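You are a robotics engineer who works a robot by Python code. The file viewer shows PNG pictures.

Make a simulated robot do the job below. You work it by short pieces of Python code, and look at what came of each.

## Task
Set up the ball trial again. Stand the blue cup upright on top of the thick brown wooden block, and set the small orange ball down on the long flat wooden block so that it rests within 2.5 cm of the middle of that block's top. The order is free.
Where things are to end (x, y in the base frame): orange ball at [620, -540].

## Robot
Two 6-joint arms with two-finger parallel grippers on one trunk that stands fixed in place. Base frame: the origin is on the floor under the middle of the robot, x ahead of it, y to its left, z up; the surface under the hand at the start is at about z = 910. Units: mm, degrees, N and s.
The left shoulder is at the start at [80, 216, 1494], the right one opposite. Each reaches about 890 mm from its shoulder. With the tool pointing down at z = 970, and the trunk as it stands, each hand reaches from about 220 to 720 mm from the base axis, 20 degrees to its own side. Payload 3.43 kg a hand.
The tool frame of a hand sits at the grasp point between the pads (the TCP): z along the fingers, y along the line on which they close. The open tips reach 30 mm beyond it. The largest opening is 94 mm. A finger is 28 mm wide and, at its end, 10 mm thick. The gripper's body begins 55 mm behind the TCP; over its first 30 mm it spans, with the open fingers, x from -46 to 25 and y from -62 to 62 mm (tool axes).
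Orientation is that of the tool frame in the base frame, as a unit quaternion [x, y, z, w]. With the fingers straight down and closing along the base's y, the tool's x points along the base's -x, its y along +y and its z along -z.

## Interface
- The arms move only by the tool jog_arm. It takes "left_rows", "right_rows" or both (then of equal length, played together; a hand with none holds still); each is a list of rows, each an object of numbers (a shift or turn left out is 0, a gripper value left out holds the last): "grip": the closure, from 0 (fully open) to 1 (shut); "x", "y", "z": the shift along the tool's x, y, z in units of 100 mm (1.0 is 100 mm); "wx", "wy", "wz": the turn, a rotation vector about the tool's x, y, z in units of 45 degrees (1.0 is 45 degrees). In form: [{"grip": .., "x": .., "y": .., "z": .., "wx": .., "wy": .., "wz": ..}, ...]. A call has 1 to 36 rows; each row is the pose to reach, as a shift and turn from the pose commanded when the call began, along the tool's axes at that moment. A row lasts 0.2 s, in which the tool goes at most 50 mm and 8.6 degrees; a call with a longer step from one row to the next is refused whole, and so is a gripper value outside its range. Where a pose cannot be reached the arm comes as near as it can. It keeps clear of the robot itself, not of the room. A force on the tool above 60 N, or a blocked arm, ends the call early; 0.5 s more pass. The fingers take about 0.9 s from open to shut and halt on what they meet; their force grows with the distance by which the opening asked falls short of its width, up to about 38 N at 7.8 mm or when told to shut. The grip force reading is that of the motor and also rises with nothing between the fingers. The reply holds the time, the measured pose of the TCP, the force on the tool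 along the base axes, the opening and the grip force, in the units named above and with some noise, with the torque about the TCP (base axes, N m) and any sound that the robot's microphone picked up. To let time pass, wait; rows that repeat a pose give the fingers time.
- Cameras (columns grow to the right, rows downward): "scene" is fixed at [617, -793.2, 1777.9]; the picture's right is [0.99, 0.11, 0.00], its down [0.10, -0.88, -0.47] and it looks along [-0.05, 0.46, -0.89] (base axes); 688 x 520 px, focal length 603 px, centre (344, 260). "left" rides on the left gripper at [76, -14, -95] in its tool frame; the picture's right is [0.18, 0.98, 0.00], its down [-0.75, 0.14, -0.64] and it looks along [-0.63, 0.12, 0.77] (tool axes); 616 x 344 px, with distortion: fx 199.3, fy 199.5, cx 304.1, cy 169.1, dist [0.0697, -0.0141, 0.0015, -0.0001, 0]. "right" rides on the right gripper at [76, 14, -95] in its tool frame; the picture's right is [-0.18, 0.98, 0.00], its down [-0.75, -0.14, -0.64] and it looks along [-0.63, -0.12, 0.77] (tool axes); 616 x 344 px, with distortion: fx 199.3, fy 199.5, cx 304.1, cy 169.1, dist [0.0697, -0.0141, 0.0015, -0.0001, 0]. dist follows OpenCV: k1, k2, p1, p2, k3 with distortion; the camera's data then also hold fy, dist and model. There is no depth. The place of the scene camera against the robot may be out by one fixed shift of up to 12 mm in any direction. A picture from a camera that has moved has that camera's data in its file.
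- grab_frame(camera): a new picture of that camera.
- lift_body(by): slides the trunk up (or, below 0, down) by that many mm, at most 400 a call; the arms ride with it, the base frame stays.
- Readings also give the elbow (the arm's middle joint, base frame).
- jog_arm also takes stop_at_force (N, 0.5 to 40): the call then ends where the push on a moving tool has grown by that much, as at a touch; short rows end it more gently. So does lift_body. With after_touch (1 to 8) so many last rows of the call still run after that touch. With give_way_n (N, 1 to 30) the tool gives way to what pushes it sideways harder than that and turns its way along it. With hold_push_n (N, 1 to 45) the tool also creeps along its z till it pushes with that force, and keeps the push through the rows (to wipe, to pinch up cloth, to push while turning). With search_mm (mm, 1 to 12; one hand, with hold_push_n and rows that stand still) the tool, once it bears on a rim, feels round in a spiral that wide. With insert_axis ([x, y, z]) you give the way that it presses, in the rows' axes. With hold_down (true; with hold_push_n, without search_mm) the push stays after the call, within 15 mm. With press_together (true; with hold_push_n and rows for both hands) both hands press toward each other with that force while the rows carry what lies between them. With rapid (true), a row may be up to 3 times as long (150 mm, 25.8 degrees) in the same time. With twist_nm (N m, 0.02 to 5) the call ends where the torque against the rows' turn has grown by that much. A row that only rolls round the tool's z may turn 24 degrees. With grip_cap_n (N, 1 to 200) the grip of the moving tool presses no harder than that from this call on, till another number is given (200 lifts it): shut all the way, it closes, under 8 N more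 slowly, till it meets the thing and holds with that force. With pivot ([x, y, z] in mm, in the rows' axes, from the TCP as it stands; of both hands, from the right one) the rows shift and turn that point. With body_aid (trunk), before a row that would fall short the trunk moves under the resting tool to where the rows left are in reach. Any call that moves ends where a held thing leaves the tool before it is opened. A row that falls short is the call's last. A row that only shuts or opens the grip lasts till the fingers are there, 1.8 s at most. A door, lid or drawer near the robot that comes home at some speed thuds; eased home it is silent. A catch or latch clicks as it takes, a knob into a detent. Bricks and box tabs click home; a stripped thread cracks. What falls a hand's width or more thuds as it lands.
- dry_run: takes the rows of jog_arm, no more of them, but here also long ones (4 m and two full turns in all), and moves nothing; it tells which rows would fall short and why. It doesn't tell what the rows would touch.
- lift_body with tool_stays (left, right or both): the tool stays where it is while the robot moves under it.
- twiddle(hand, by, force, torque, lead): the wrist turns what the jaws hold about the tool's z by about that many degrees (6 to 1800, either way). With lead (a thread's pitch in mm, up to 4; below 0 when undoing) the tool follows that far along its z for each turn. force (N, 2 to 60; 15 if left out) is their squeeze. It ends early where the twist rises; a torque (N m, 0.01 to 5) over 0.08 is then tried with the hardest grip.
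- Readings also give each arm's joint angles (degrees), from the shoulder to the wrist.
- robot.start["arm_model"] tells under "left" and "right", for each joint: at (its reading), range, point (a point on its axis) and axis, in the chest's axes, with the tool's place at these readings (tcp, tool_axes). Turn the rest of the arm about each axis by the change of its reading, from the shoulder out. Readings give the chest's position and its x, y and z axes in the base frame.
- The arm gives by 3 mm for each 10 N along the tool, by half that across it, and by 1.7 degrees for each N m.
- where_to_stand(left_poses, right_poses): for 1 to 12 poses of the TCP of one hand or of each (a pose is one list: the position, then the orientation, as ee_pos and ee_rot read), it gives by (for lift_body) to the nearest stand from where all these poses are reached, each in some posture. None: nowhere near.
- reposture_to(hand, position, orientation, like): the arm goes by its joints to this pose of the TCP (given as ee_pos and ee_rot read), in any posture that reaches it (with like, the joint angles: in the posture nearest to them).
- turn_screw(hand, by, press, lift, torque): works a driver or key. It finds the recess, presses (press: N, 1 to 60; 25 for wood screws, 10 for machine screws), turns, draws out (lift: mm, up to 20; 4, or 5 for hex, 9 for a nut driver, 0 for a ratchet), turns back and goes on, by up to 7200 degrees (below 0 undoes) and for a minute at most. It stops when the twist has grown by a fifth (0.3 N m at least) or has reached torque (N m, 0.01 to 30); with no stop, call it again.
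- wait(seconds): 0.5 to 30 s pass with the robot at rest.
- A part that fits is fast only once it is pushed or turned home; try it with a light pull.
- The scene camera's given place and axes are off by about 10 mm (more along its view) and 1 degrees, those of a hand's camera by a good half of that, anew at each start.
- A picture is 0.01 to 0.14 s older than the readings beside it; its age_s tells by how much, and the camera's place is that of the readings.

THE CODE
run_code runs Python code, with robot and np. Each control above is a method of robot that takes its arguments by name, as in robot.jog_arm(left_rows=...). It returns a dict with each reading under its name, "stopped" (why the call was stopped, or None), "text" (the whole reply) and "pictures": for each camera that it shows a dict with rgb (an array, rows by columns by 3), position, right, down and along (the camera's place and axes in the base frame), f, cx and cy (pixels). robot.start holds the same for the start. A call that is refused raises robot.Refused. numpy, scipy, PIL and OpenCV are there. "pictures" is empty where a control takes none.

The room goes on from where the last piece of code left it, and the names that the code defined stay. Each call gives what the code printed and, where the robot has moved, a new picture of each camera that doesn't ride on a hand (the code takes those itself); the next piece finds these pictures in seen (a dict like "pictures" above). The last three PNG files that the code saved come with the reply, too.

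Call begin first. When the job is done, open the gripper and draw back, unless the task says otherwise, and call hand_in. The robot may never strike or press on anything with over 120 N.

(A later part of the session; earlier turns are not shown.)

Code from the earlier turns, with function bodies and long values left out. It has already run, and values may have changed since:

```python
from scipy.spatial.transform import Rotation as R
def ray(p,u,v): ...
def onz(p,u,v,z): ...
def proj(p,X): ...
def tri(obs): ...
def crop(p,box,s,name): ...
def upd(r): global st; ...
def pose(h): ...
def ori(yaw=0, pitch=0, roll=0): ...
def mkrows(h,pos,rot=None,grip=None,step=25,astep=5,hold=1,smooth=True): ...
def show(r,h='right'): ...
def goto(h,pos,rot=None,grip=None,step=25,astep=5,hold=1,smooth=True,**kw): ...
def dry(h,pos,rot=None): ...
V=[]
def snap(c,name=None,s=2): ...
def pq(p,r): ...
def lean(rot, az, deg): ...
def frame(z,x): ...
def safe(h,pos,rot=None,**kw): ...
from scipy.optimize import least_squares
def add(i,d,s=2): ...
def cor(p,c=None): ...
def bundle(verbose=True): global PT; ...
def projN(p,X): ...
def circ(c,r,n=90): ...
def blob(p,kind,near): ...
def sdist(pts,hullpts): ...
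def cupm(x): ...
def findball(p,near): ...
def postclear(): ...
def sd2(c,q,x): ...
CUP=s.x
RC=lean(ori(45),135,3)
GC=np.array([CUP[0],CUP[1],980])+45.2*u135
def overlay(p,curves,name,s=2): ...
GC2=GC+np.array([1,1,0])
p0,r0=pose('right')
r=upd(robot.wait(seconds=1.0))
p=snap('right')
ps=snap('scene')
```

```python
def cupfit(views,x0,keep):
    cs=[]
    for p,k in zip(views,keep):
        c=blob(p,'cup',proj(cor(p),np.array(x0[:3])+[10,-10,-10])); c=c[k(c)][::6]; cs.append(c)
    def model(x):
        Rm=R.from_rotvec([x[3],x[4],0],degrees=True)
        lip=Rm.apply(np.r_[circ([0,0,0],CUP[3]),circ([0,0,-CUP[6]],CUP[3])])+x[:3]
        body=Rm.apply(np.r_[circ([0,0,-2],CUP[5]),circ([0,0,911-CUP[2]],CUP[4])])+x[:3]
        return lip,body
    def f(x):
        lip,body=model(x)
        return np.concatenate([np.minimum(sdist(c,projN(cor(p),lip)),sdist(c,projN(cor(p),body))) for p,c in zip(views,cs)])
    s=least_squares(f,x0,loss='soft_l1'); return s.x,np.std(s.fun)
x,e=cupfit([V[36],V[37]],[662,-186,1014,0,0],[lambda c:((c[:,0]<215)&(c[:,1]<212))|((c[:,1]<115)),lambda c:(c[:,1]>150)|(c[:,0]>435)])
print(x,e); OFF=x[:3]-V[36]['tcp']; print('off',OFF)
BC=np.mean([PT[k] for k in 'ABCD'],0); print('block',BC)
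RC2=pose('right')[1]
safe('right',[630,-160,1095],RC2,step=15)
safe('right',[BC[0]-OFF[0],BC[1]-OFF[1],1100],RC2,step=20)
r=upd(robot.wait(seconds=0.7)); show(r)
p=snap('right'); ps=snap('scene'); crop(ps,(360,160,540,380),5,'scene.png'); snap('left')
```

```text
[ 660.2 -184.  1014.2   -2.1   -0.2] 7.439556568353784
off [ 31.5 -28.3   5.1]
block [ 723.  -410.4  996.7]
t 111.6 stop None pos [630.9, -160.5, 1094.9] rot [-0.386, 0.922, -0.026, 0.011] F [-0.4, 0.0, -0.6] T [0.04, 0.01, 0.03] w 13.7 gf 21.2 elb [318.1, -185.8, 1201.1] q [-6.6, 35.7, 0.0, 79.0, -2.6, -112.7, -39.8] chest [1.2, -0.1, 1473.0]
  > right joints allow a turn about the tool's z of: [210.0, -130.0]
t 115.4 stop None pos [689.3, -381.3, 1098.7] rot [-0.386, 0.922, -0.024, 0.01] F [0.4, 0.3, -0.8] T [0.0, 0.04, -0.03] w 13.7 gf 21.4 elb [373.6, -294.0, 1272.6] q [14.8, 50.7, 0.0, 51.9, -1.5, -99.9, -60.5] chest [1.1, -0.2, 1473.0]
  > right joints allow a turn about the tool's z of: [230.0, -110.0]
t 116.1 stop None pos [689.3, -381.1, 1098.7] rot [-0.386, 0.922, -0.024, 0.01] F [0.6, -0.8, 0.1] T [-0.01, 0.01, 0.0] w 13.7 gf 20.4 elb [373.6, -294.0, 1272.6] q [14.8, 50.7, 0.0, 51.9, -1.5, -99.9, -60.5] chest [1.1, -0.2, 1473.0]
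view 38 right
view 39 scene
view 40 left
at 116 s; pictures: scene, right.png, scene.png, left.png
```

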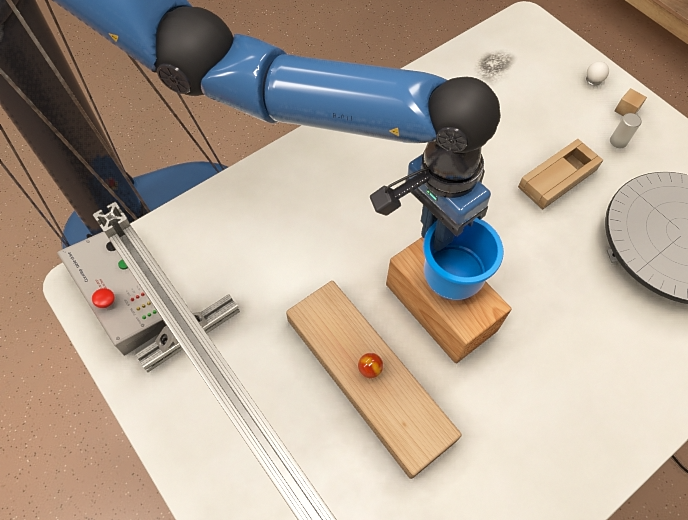

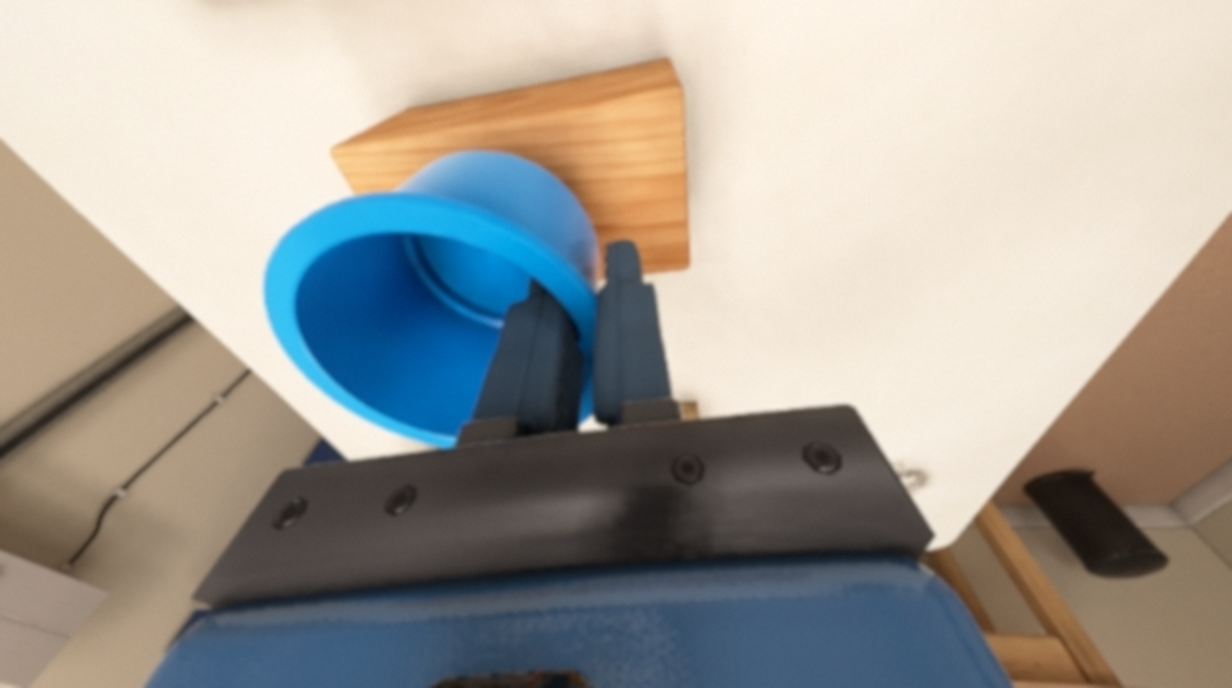

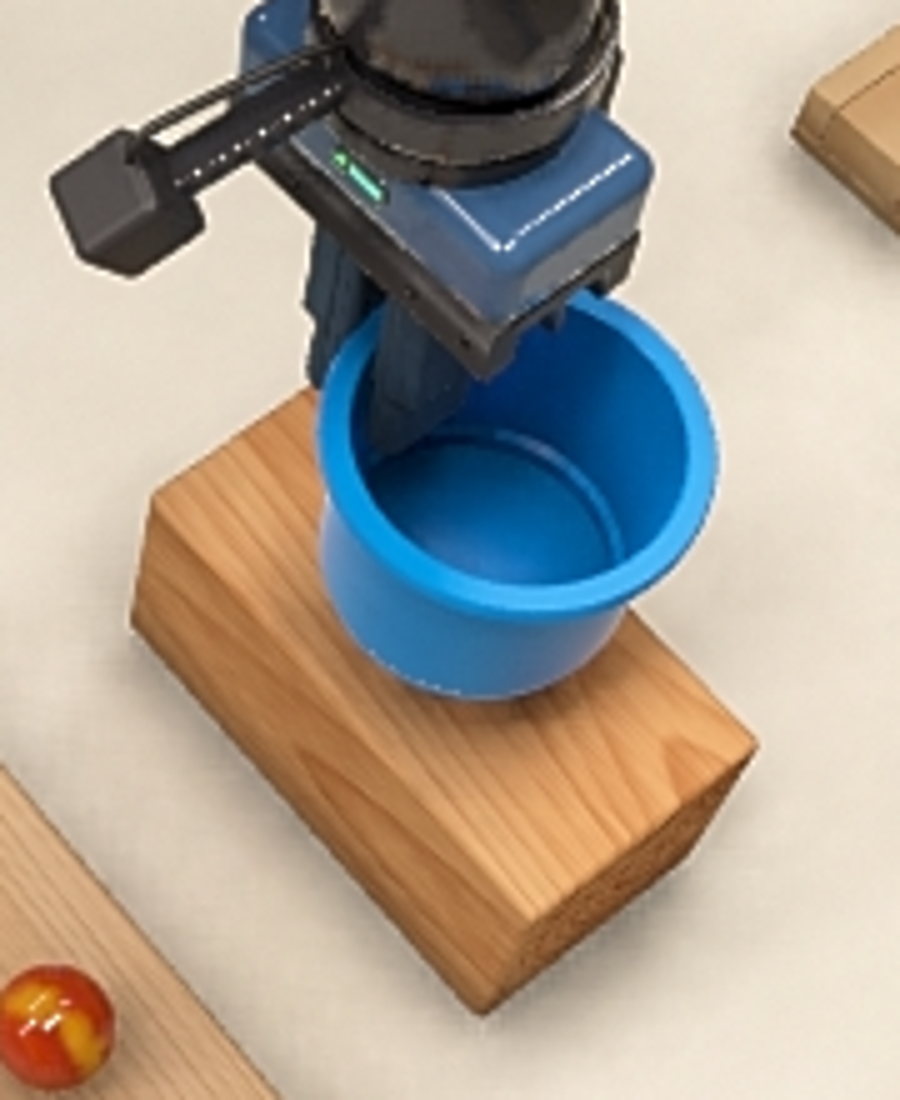

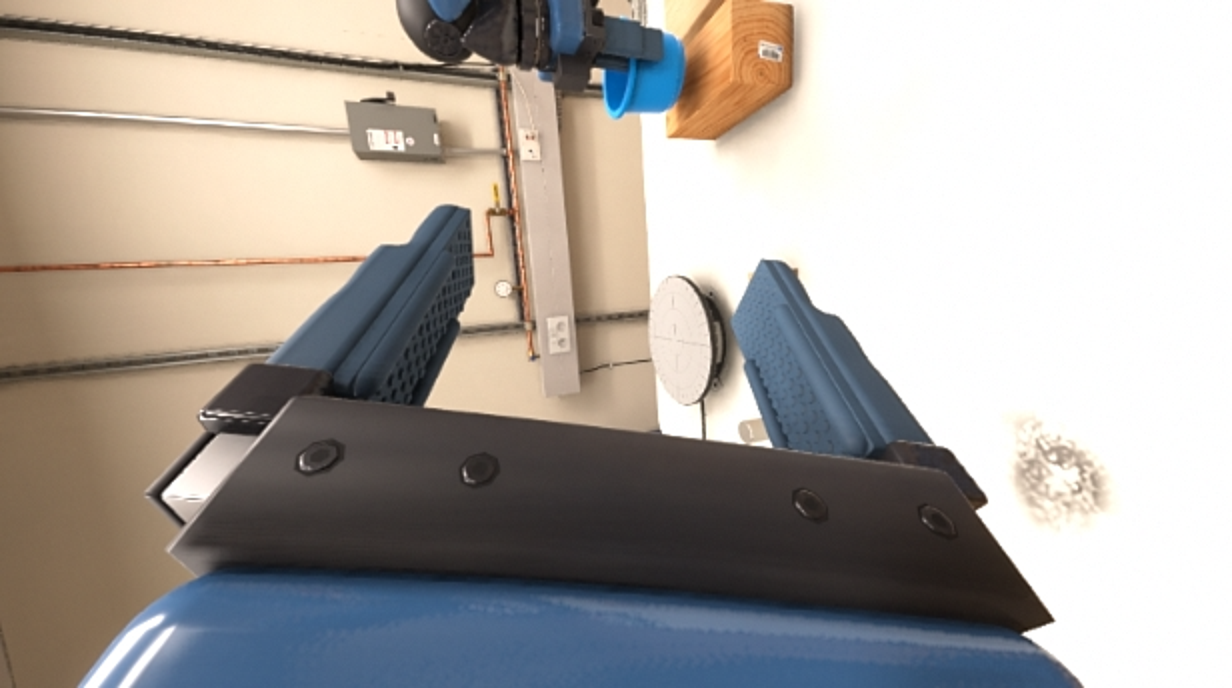

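```python
x0=list(V[38]['tcp']+OFF)+[0,0]
x,e=cupfit([V[38],V[39]],x0,[lambda c:((c[:,0]<215)&(c[:,1]<212))|((c[:,1]<115)),lambda c:(c[:,1]>262)|((c[:,0]>486)&(c[:,1]>222))|((c[:,0]<428)&(c[:,1]>238))])
print(x,e)
Rm=R.from_rotvec([x[3],x[4],0],degrees=True)
base=x[:3]+Rm.apply([0,0,911-CUP[2]]); print('base',base,'block',BC)
cur=[Rm.apply(circ([0,0,0],50.2))+x[:3],Rm.apply(circ([0,0,0],38.4))+base]+[np.linspace(PT[a],PT[b],30) for a,b in ('AB','BC','CD','DA')]
overlay(V[38],cur,'right.png');overlay(V[39],cur,'scene.png')
```

```text
[ 721.7 -412.1 1106.3   -0.4    0.2] 2.5462093022776
base [ 721.4 -412.6 1032.8] block [ 723.  -410.4  996.7]
at 116 s; pictures: right.png, scene.png
```

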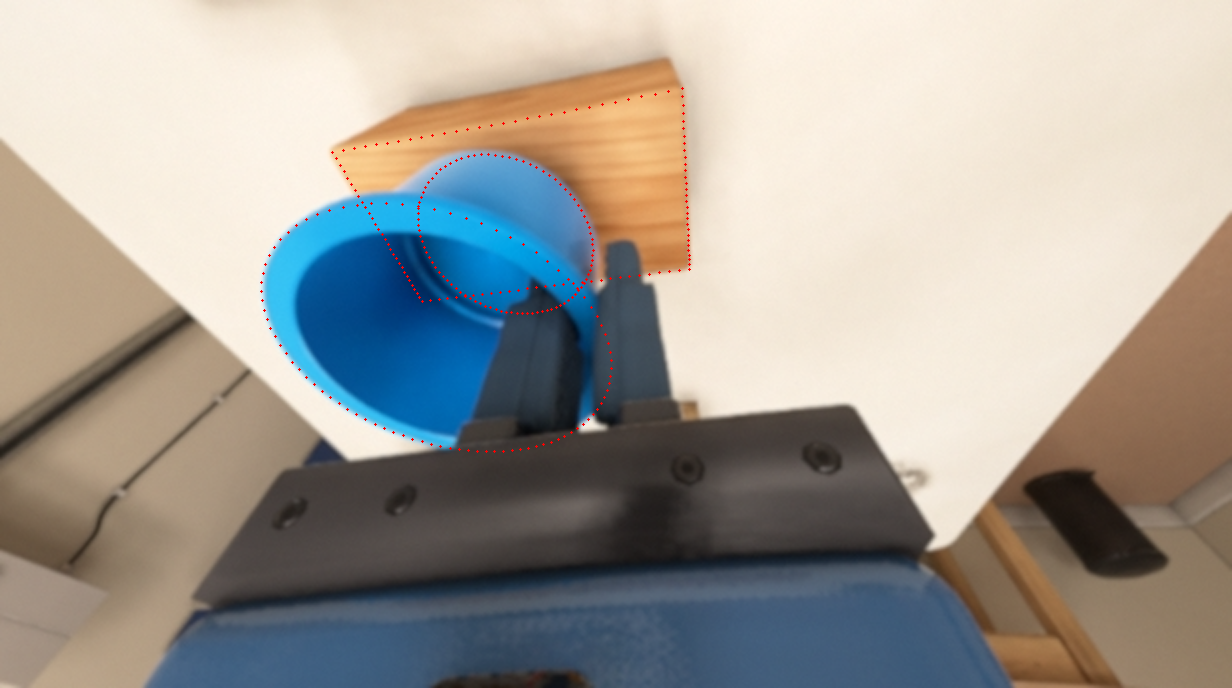

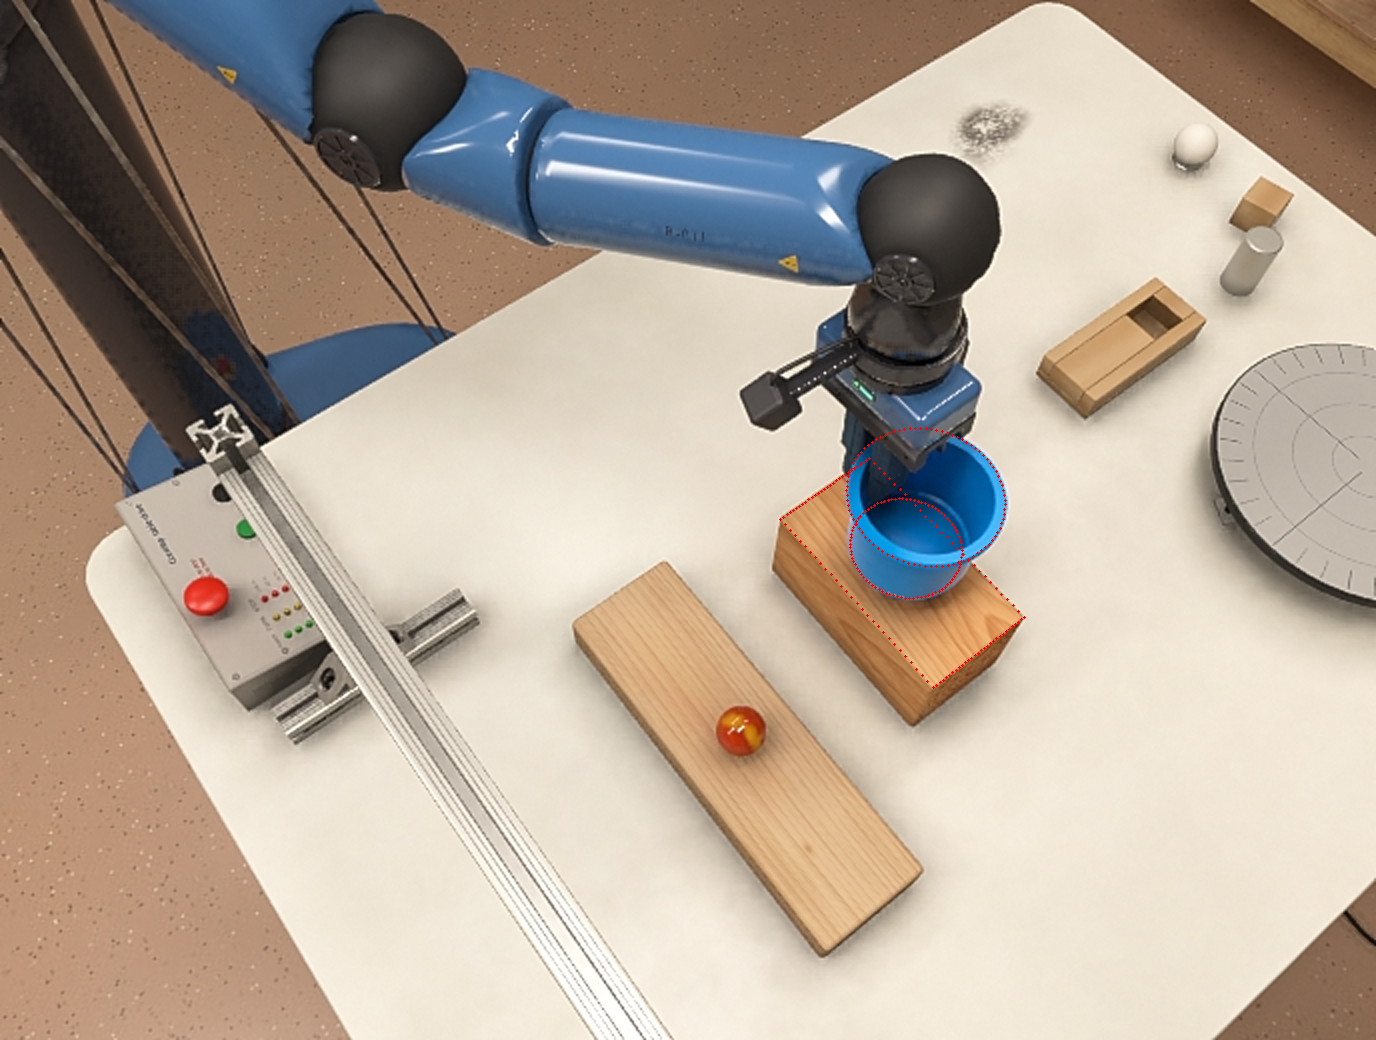

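```python
goto('right',[690.5,-379.5,1076],RC2,step=6,stop_at_force=3)
p0,r0=pose('right'); d=r0.inv().apply([0,0,-1.0])
r=upd(robot.jog_arm(right_rows=[dict(zip('xyz',[float(v) for v in d*0.007*i])) for i in range(1,26)],stop_at_force=2.0)); show(r)
r=upd(robot.wait(seconds=0.8)); show(r)
snap('right')
```

```text
t 117.8 stop None pos [690.7, -381.6, 1076.0] rot [-0.386, 0.922, -0.024, 0.01] F [0.1, 0.1, -0.6] T [0.0, -0.01, 0.03] w 13.7 gf 21.4 elb [374.3, -296.6, 1271.5] q [14.7, 50.5, 0.0, 48.2, -1.5, -96.0, -60.3] chest [1.2, -0.2, 1473.0]
  > right joints allow a turn about the tool's z of: [230.0, -110.0]
t 121.5 stop stopped in row 16 (right hand): the force on the tool changed by as much as was asked; the commanded pose now lies on the row's line, as far along as the tool got pos [690.2, -380.9, 1067.5] rot [-0.386, 0.922, -0.024, 0.01] F [-0.7, -0.5, -0.6] T [0.04, 0.0, 0.05] w 13.7 gf 20.9 elb [371.0, -292.9, 1269.3] q [14.6, 50.5, 0.0, 46.6, -1.5, -94.4, -60.2] chest [-0.3, 0.5, 1472.7]
  > right joints allow a turn about the tool's z of: [230.0, -110.0]
  > stopped in row 16 (right hand): the force on the tool changed by as much as was asked; the commanded pose now lies on the row's line, as far along as the tool got
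t 122.3 stop None pos [690.1, -380.8, 1067.8] rot [-0.386, 0.922, -0.024, 0.01] F [0.0, 0.3, -1.4] T [0.0, 0.0, -0.01] w 13.7 gf 21.0 elb [371.0, -292.9, 1269.3] q [14.6, 50.5, 0.0, 46.6, -1.5, -94.4, -60.2] chest [-0.6, 0.6, 1472.7]
view 41 right
at 122 s; pictures: scene, right.png
```

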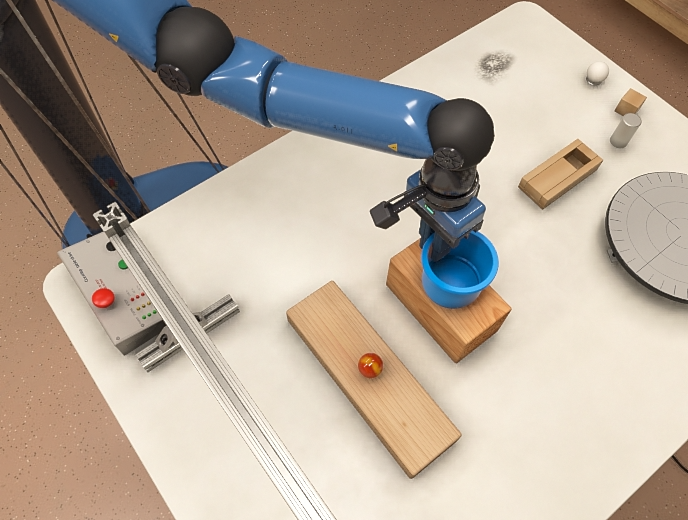

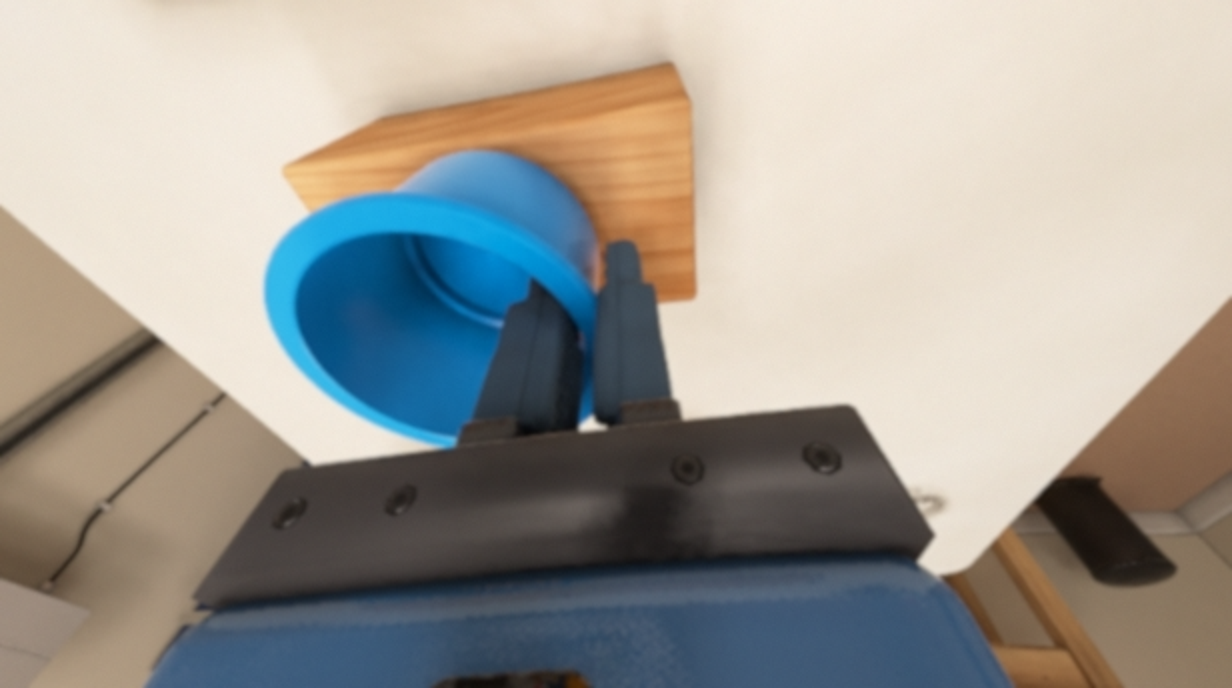

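```python
r=upd(robot.jog_arm(right_rows=[dict(zip('xyz',[float(v) for v in d*0.004*i])) for i in range(1,13)],stop_at_force=3.0)); show(r)
r=upd(robot.wait(seconds=1.0)); show(r)
```

```text
t 124.1 stop stopped in row 6 (right hand): the force on the tool changed by as much as was asked; the commanded pose now lies on the row's line, as far along as the tool got pos [689.8, -380.9, 1067.4] rot [-0.385, 0.922, -0.024, 0.011] F [-0.7, 0.6, 1.2] T [-0.03, -0.01, 0.03] w 13.7 gf 20.6 elb [371.0, -292.9, 1269.3] q [14.6, 50.4, 0.0, 46.5, -1.5, -94.3, -60.2] chest [-0.2, 1.5, 1473.0]
  > right joints allow a turn about the tool's z of: [230.0, -110.0]
  > stopped in row 6 (right hand): the force on the tool changed by as much as was asked; the commanded pose now lies on the row's line, as far along as the tool got
t 125.1 stop None pos [690.7, -381.5, 1067.5] rot [-0.385, 0.922, -0.024, 0.011] F [0.3, 0.6, 1.9] T [0.01, -0.06, 0.03] w 13.7 gf 21.2 elb [370.8, -291.9, 1269.8] q [14.7, 50.2, 0.0, 47.0, -1.5, -94.5, -60.2] chest [-0.0, 1.5, 1473.0]
at 125 s; pictures: scene
```

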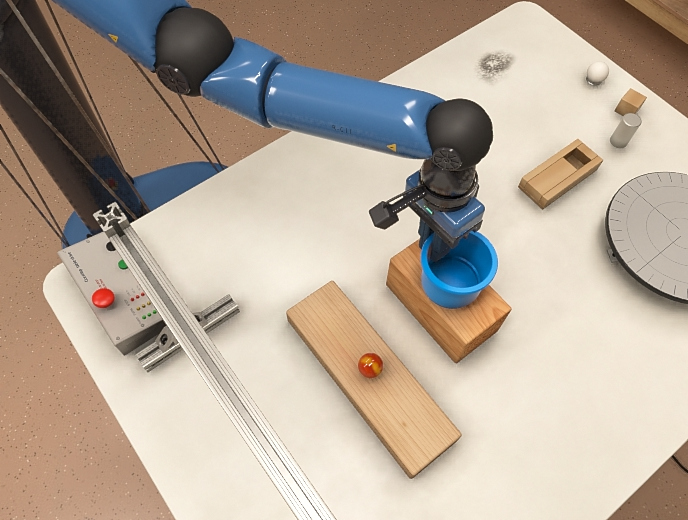

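```python
r=upd(robot.jog_arm(right_rows=[{'grip':g} for g in (0.86,0.8,0.72,0.64,0.55,0.55,0.55)])); show(r)
r=upd(robot.wait(seconds=0.7)); show(r)
snap('right')
```

```text
t 127.2 stop None pos [691.2, -381.7, 1067.3] rot [-0.386, 0.922, -0.027, 0.01] F [0.6, -1.1, 0.2] T [-0.03, 0.0, 0.0] w 42.2 gf 0.2 elb [372.9, -293.7, 1270.7] q [14.5, 50.3, 0.0, 46.8, -1.9, -94.4, -60.2] chest [0.1, 1.4, 1473.0]
  > right joints allow a turn about the tool's z of: [230.0, -110.0]
t 127.9 stop None pos [691.1, -381.8, 1067.3] rot [-0.386, 0.922, -0.027, 0.01] F [0.2, 0.4, 0.4] T [-0.04, 0.04, 0.02] w 42.2 gf 0.2 elb [372.9, -293.7, 1270.7] q [14.6, 50.3, 0.0, 46.8, -1.9, -94.4, -60.2] chest [0.1, 1.4, 1473.0]
view 42 right
at 128 s; pictures: scene, right.png
```

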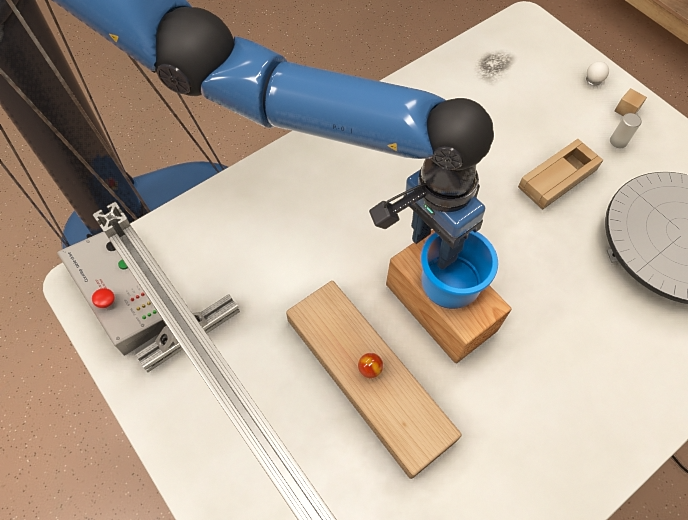

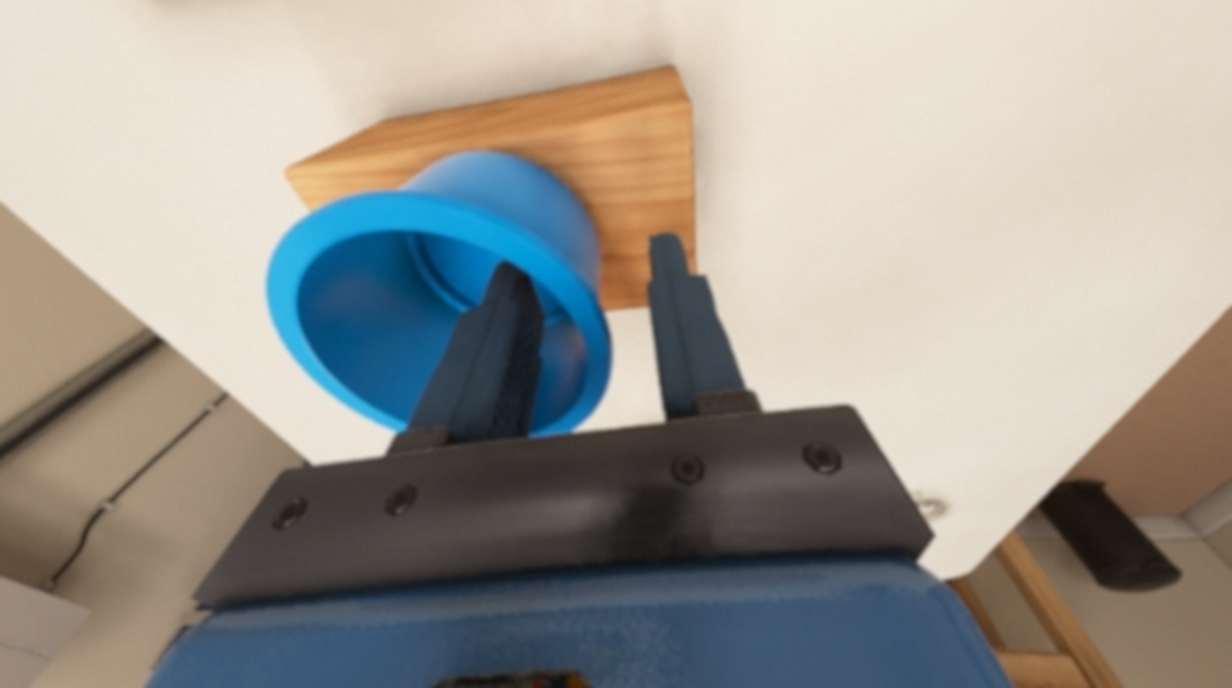

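```python
p0,r0=pose('right')
goto('right',p0-80*r0.apply([0,0,1]),r0,step=12)
r=upd(robot.lift_body(by=20)); show(r)
safe('right',[675,-215,1160],ori(0),grip=0.0)
r=upd(robot.wait(seconds=1.0))
a=snap('scene'); u,v,rad=findball(a,(371,365)); print('ball',u,v,onz(cor(a),u,v,966.5))
r=upd(robot.wait(seconds=5.0)); show(r)
a=snap('scene'); u,v,rad=findball(a,(371,365)); print('ball',u,v,onz(cor(a),u,v,966.5))
print('long block middle',np.mean([PT[k] for k in 'EFGH'],0))
b=snap('right'); l=snap('left')
x,e=cupfit([a],[723,-411,1071,0,0],[lambda c:c[:,0]>0]); print('cup',x,e)
cur=[circ([723,-411.5,1071],50.2)]+[np.linspace(PT[i],PT[j],20) for i,j in ('AB','BC','CD','DA','EF','FG','GH','HE')]
overlay(a,cur,'scene.png')
```

```text
t 130.2 stop None pos [687.4, -377.6, 1145.8] rot [-0.386, 0.922, -0.027, 0.01] F [0.1, -0.1, 0.0] T [-0.03, 0.02, -0.02] w 42.2 gf 0.0 elb [377.7, -292.8, 1279.2] q [14.3, 51.8, 0.0, 58.1, -2.0, -107.1, -60.4] chest [0.1, 1.4, 1473.0]
  > right joints allow a turn about the tool's z of: [230.0, -110.0]
t 131.2 stop None pos [687.2, -378.5, 1165.8] rot [-0.386, 0.922, -0.027, 0.01] F [-0.3, -1.3, 0.3] T [0.0, 0.01, -0.02] w 42.2 gf 0.0 elb [376.6, -290.8, 1299.9] q [14.4, 51.9, 0.0, 58.1, -2.0, -107.3, -60.4] chest [0.1, -1.1, 1491.9]
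t 134.2 stop None pos [676.1, -213.4, 1161.9] rot [0.002, 1.0, -0.001, -0.001] F [-1.1, -0.1, -0.4] T [-0.01, -0.02, -0.01] w 93.9 gf 0.0 elb [372.4, -215.7, 1273.6] q [-0.3, 47.1, 0.0, 66.5, -0.2, -113.8, 0.5] chest [0.1, -0.9, 1491.9]
  > right joints allow a turn about the tool's z of: [170.0, -170.0]
view 43 scene
ball 369.8966064453125 364.7798767089844 [ 623.2 -536.   966.5]
t 140.2 stop None pos [676.2, -213.8, 1162.0] rot [0.002, 1.0, -0.001, -0.001] F [0.0, 0.4, 0.3] T [0.01, 0.03, 0.03] w 93.9 gf 0.0 elb [370.2, -213.1, 1270.5] q [-0.2, 47.2, 0.0, 66.5, -0.2, -113.8, 0.4] chest [0.1, -1.0, 1491.9]
view 44 scene
ball 369.886962890625 364.7081298828125 [ 623.2 -535.9  966.5]
long block middle [ 622.9 -537.4  947.4]
view 45 right
view 46 left
cup [ 724.4 -408.6 1068.8    2.1    2.3] 0.8934071788499457
at 140 s; pictures: scene, right.png, left.png, scene.png
```

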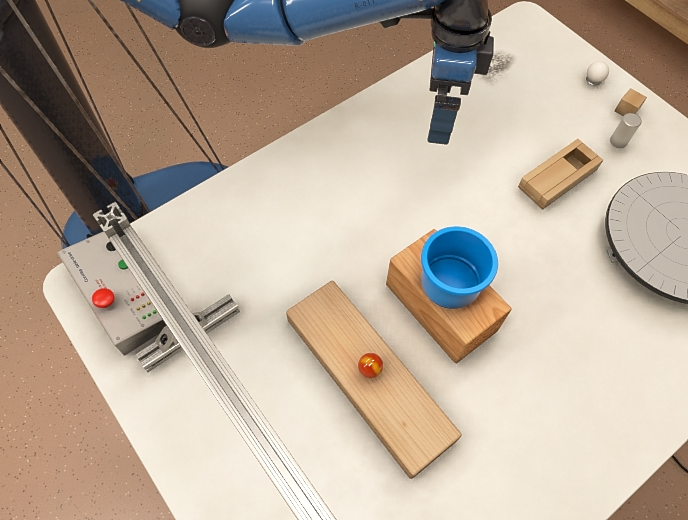

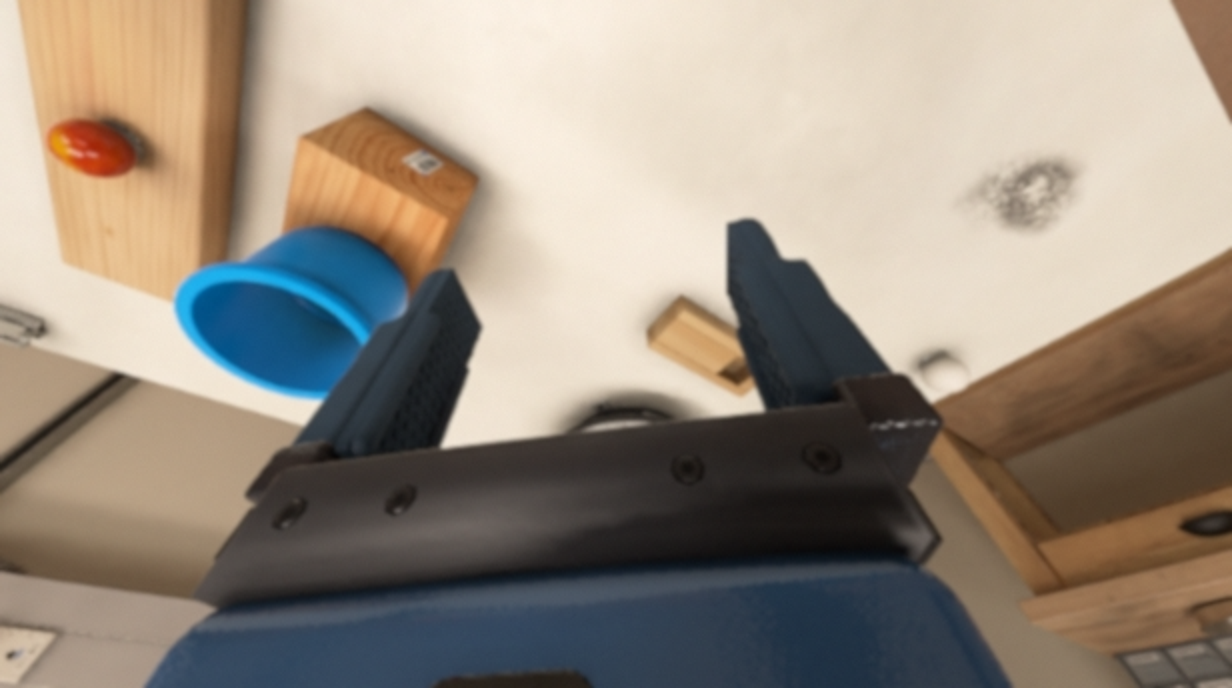

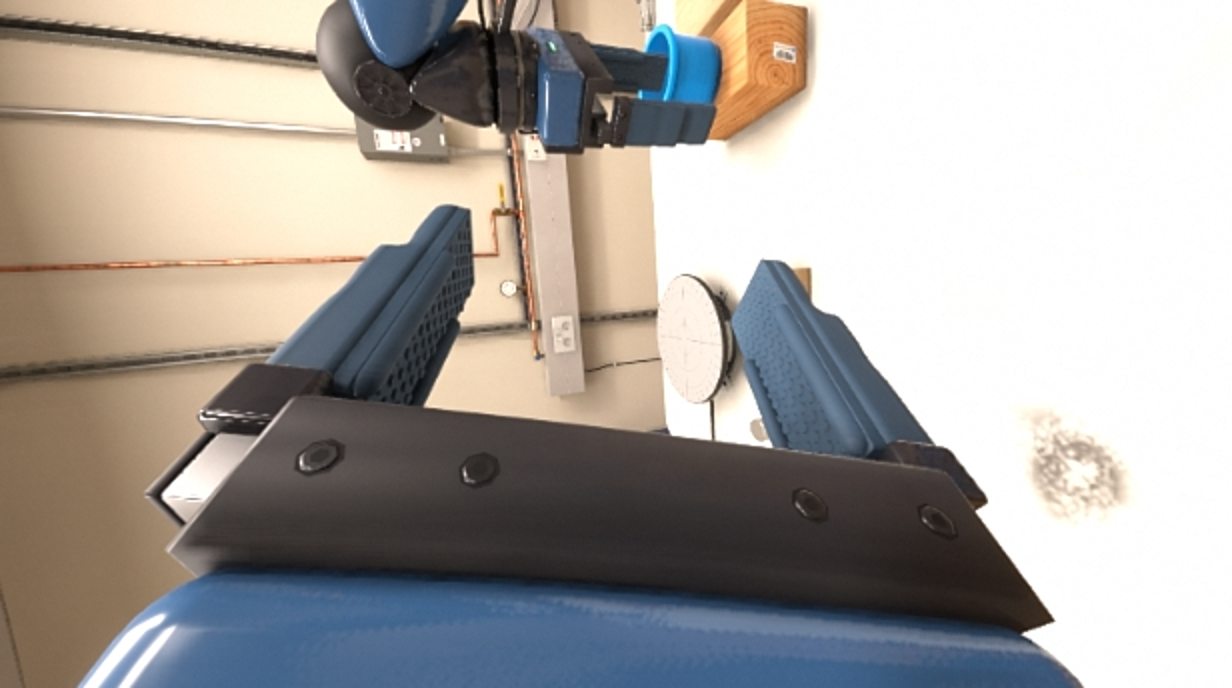

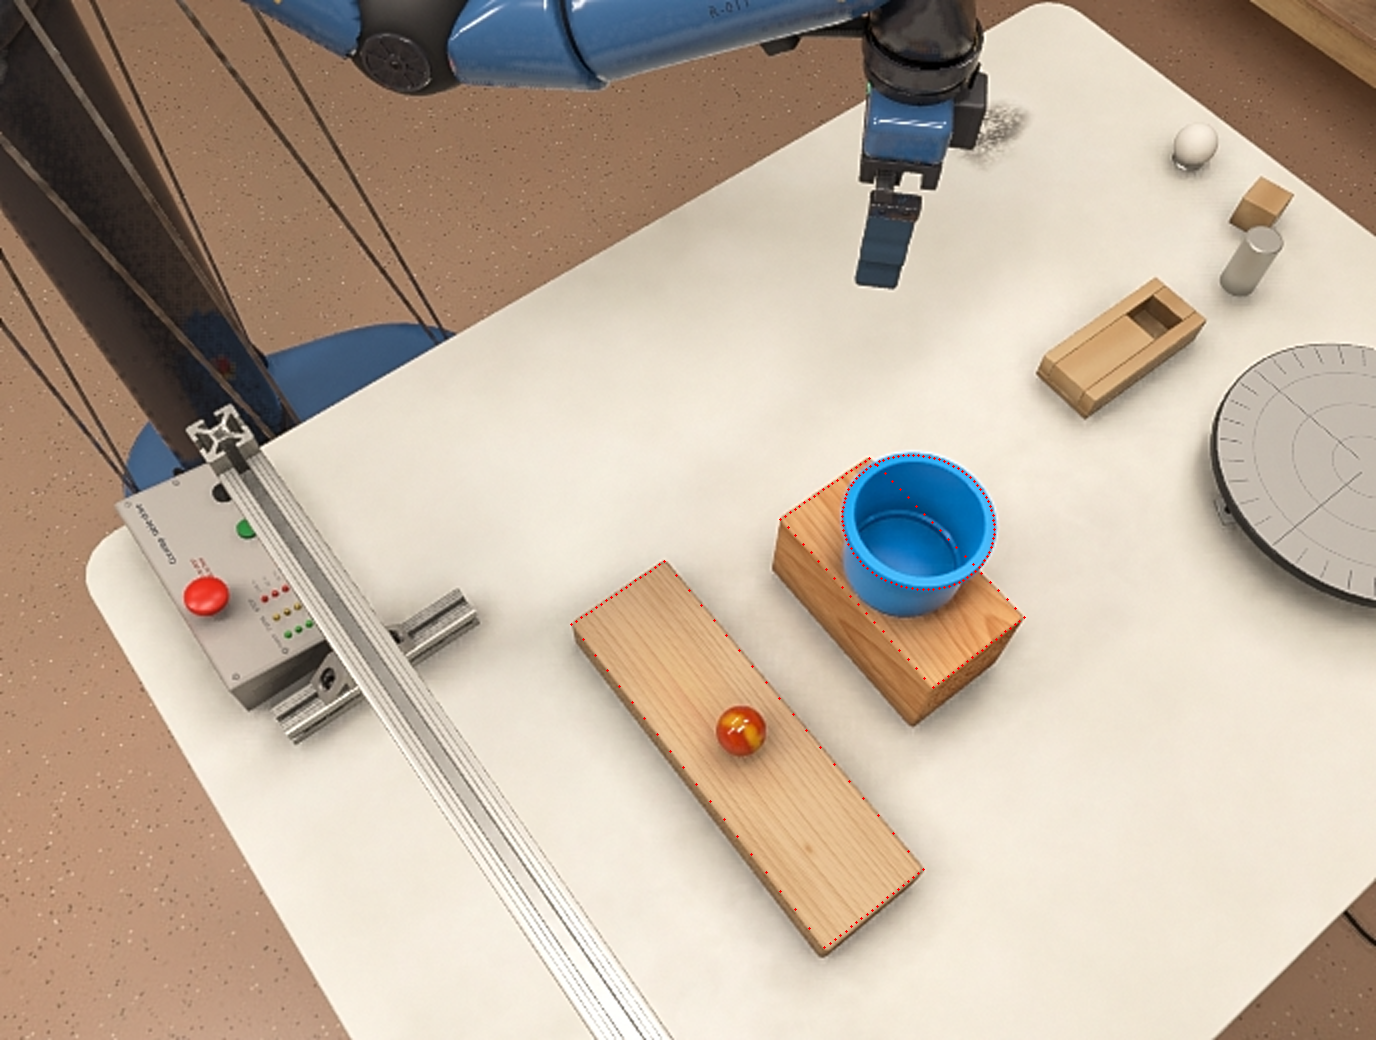

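Request:
hand_in()

```text
Handed in.
```

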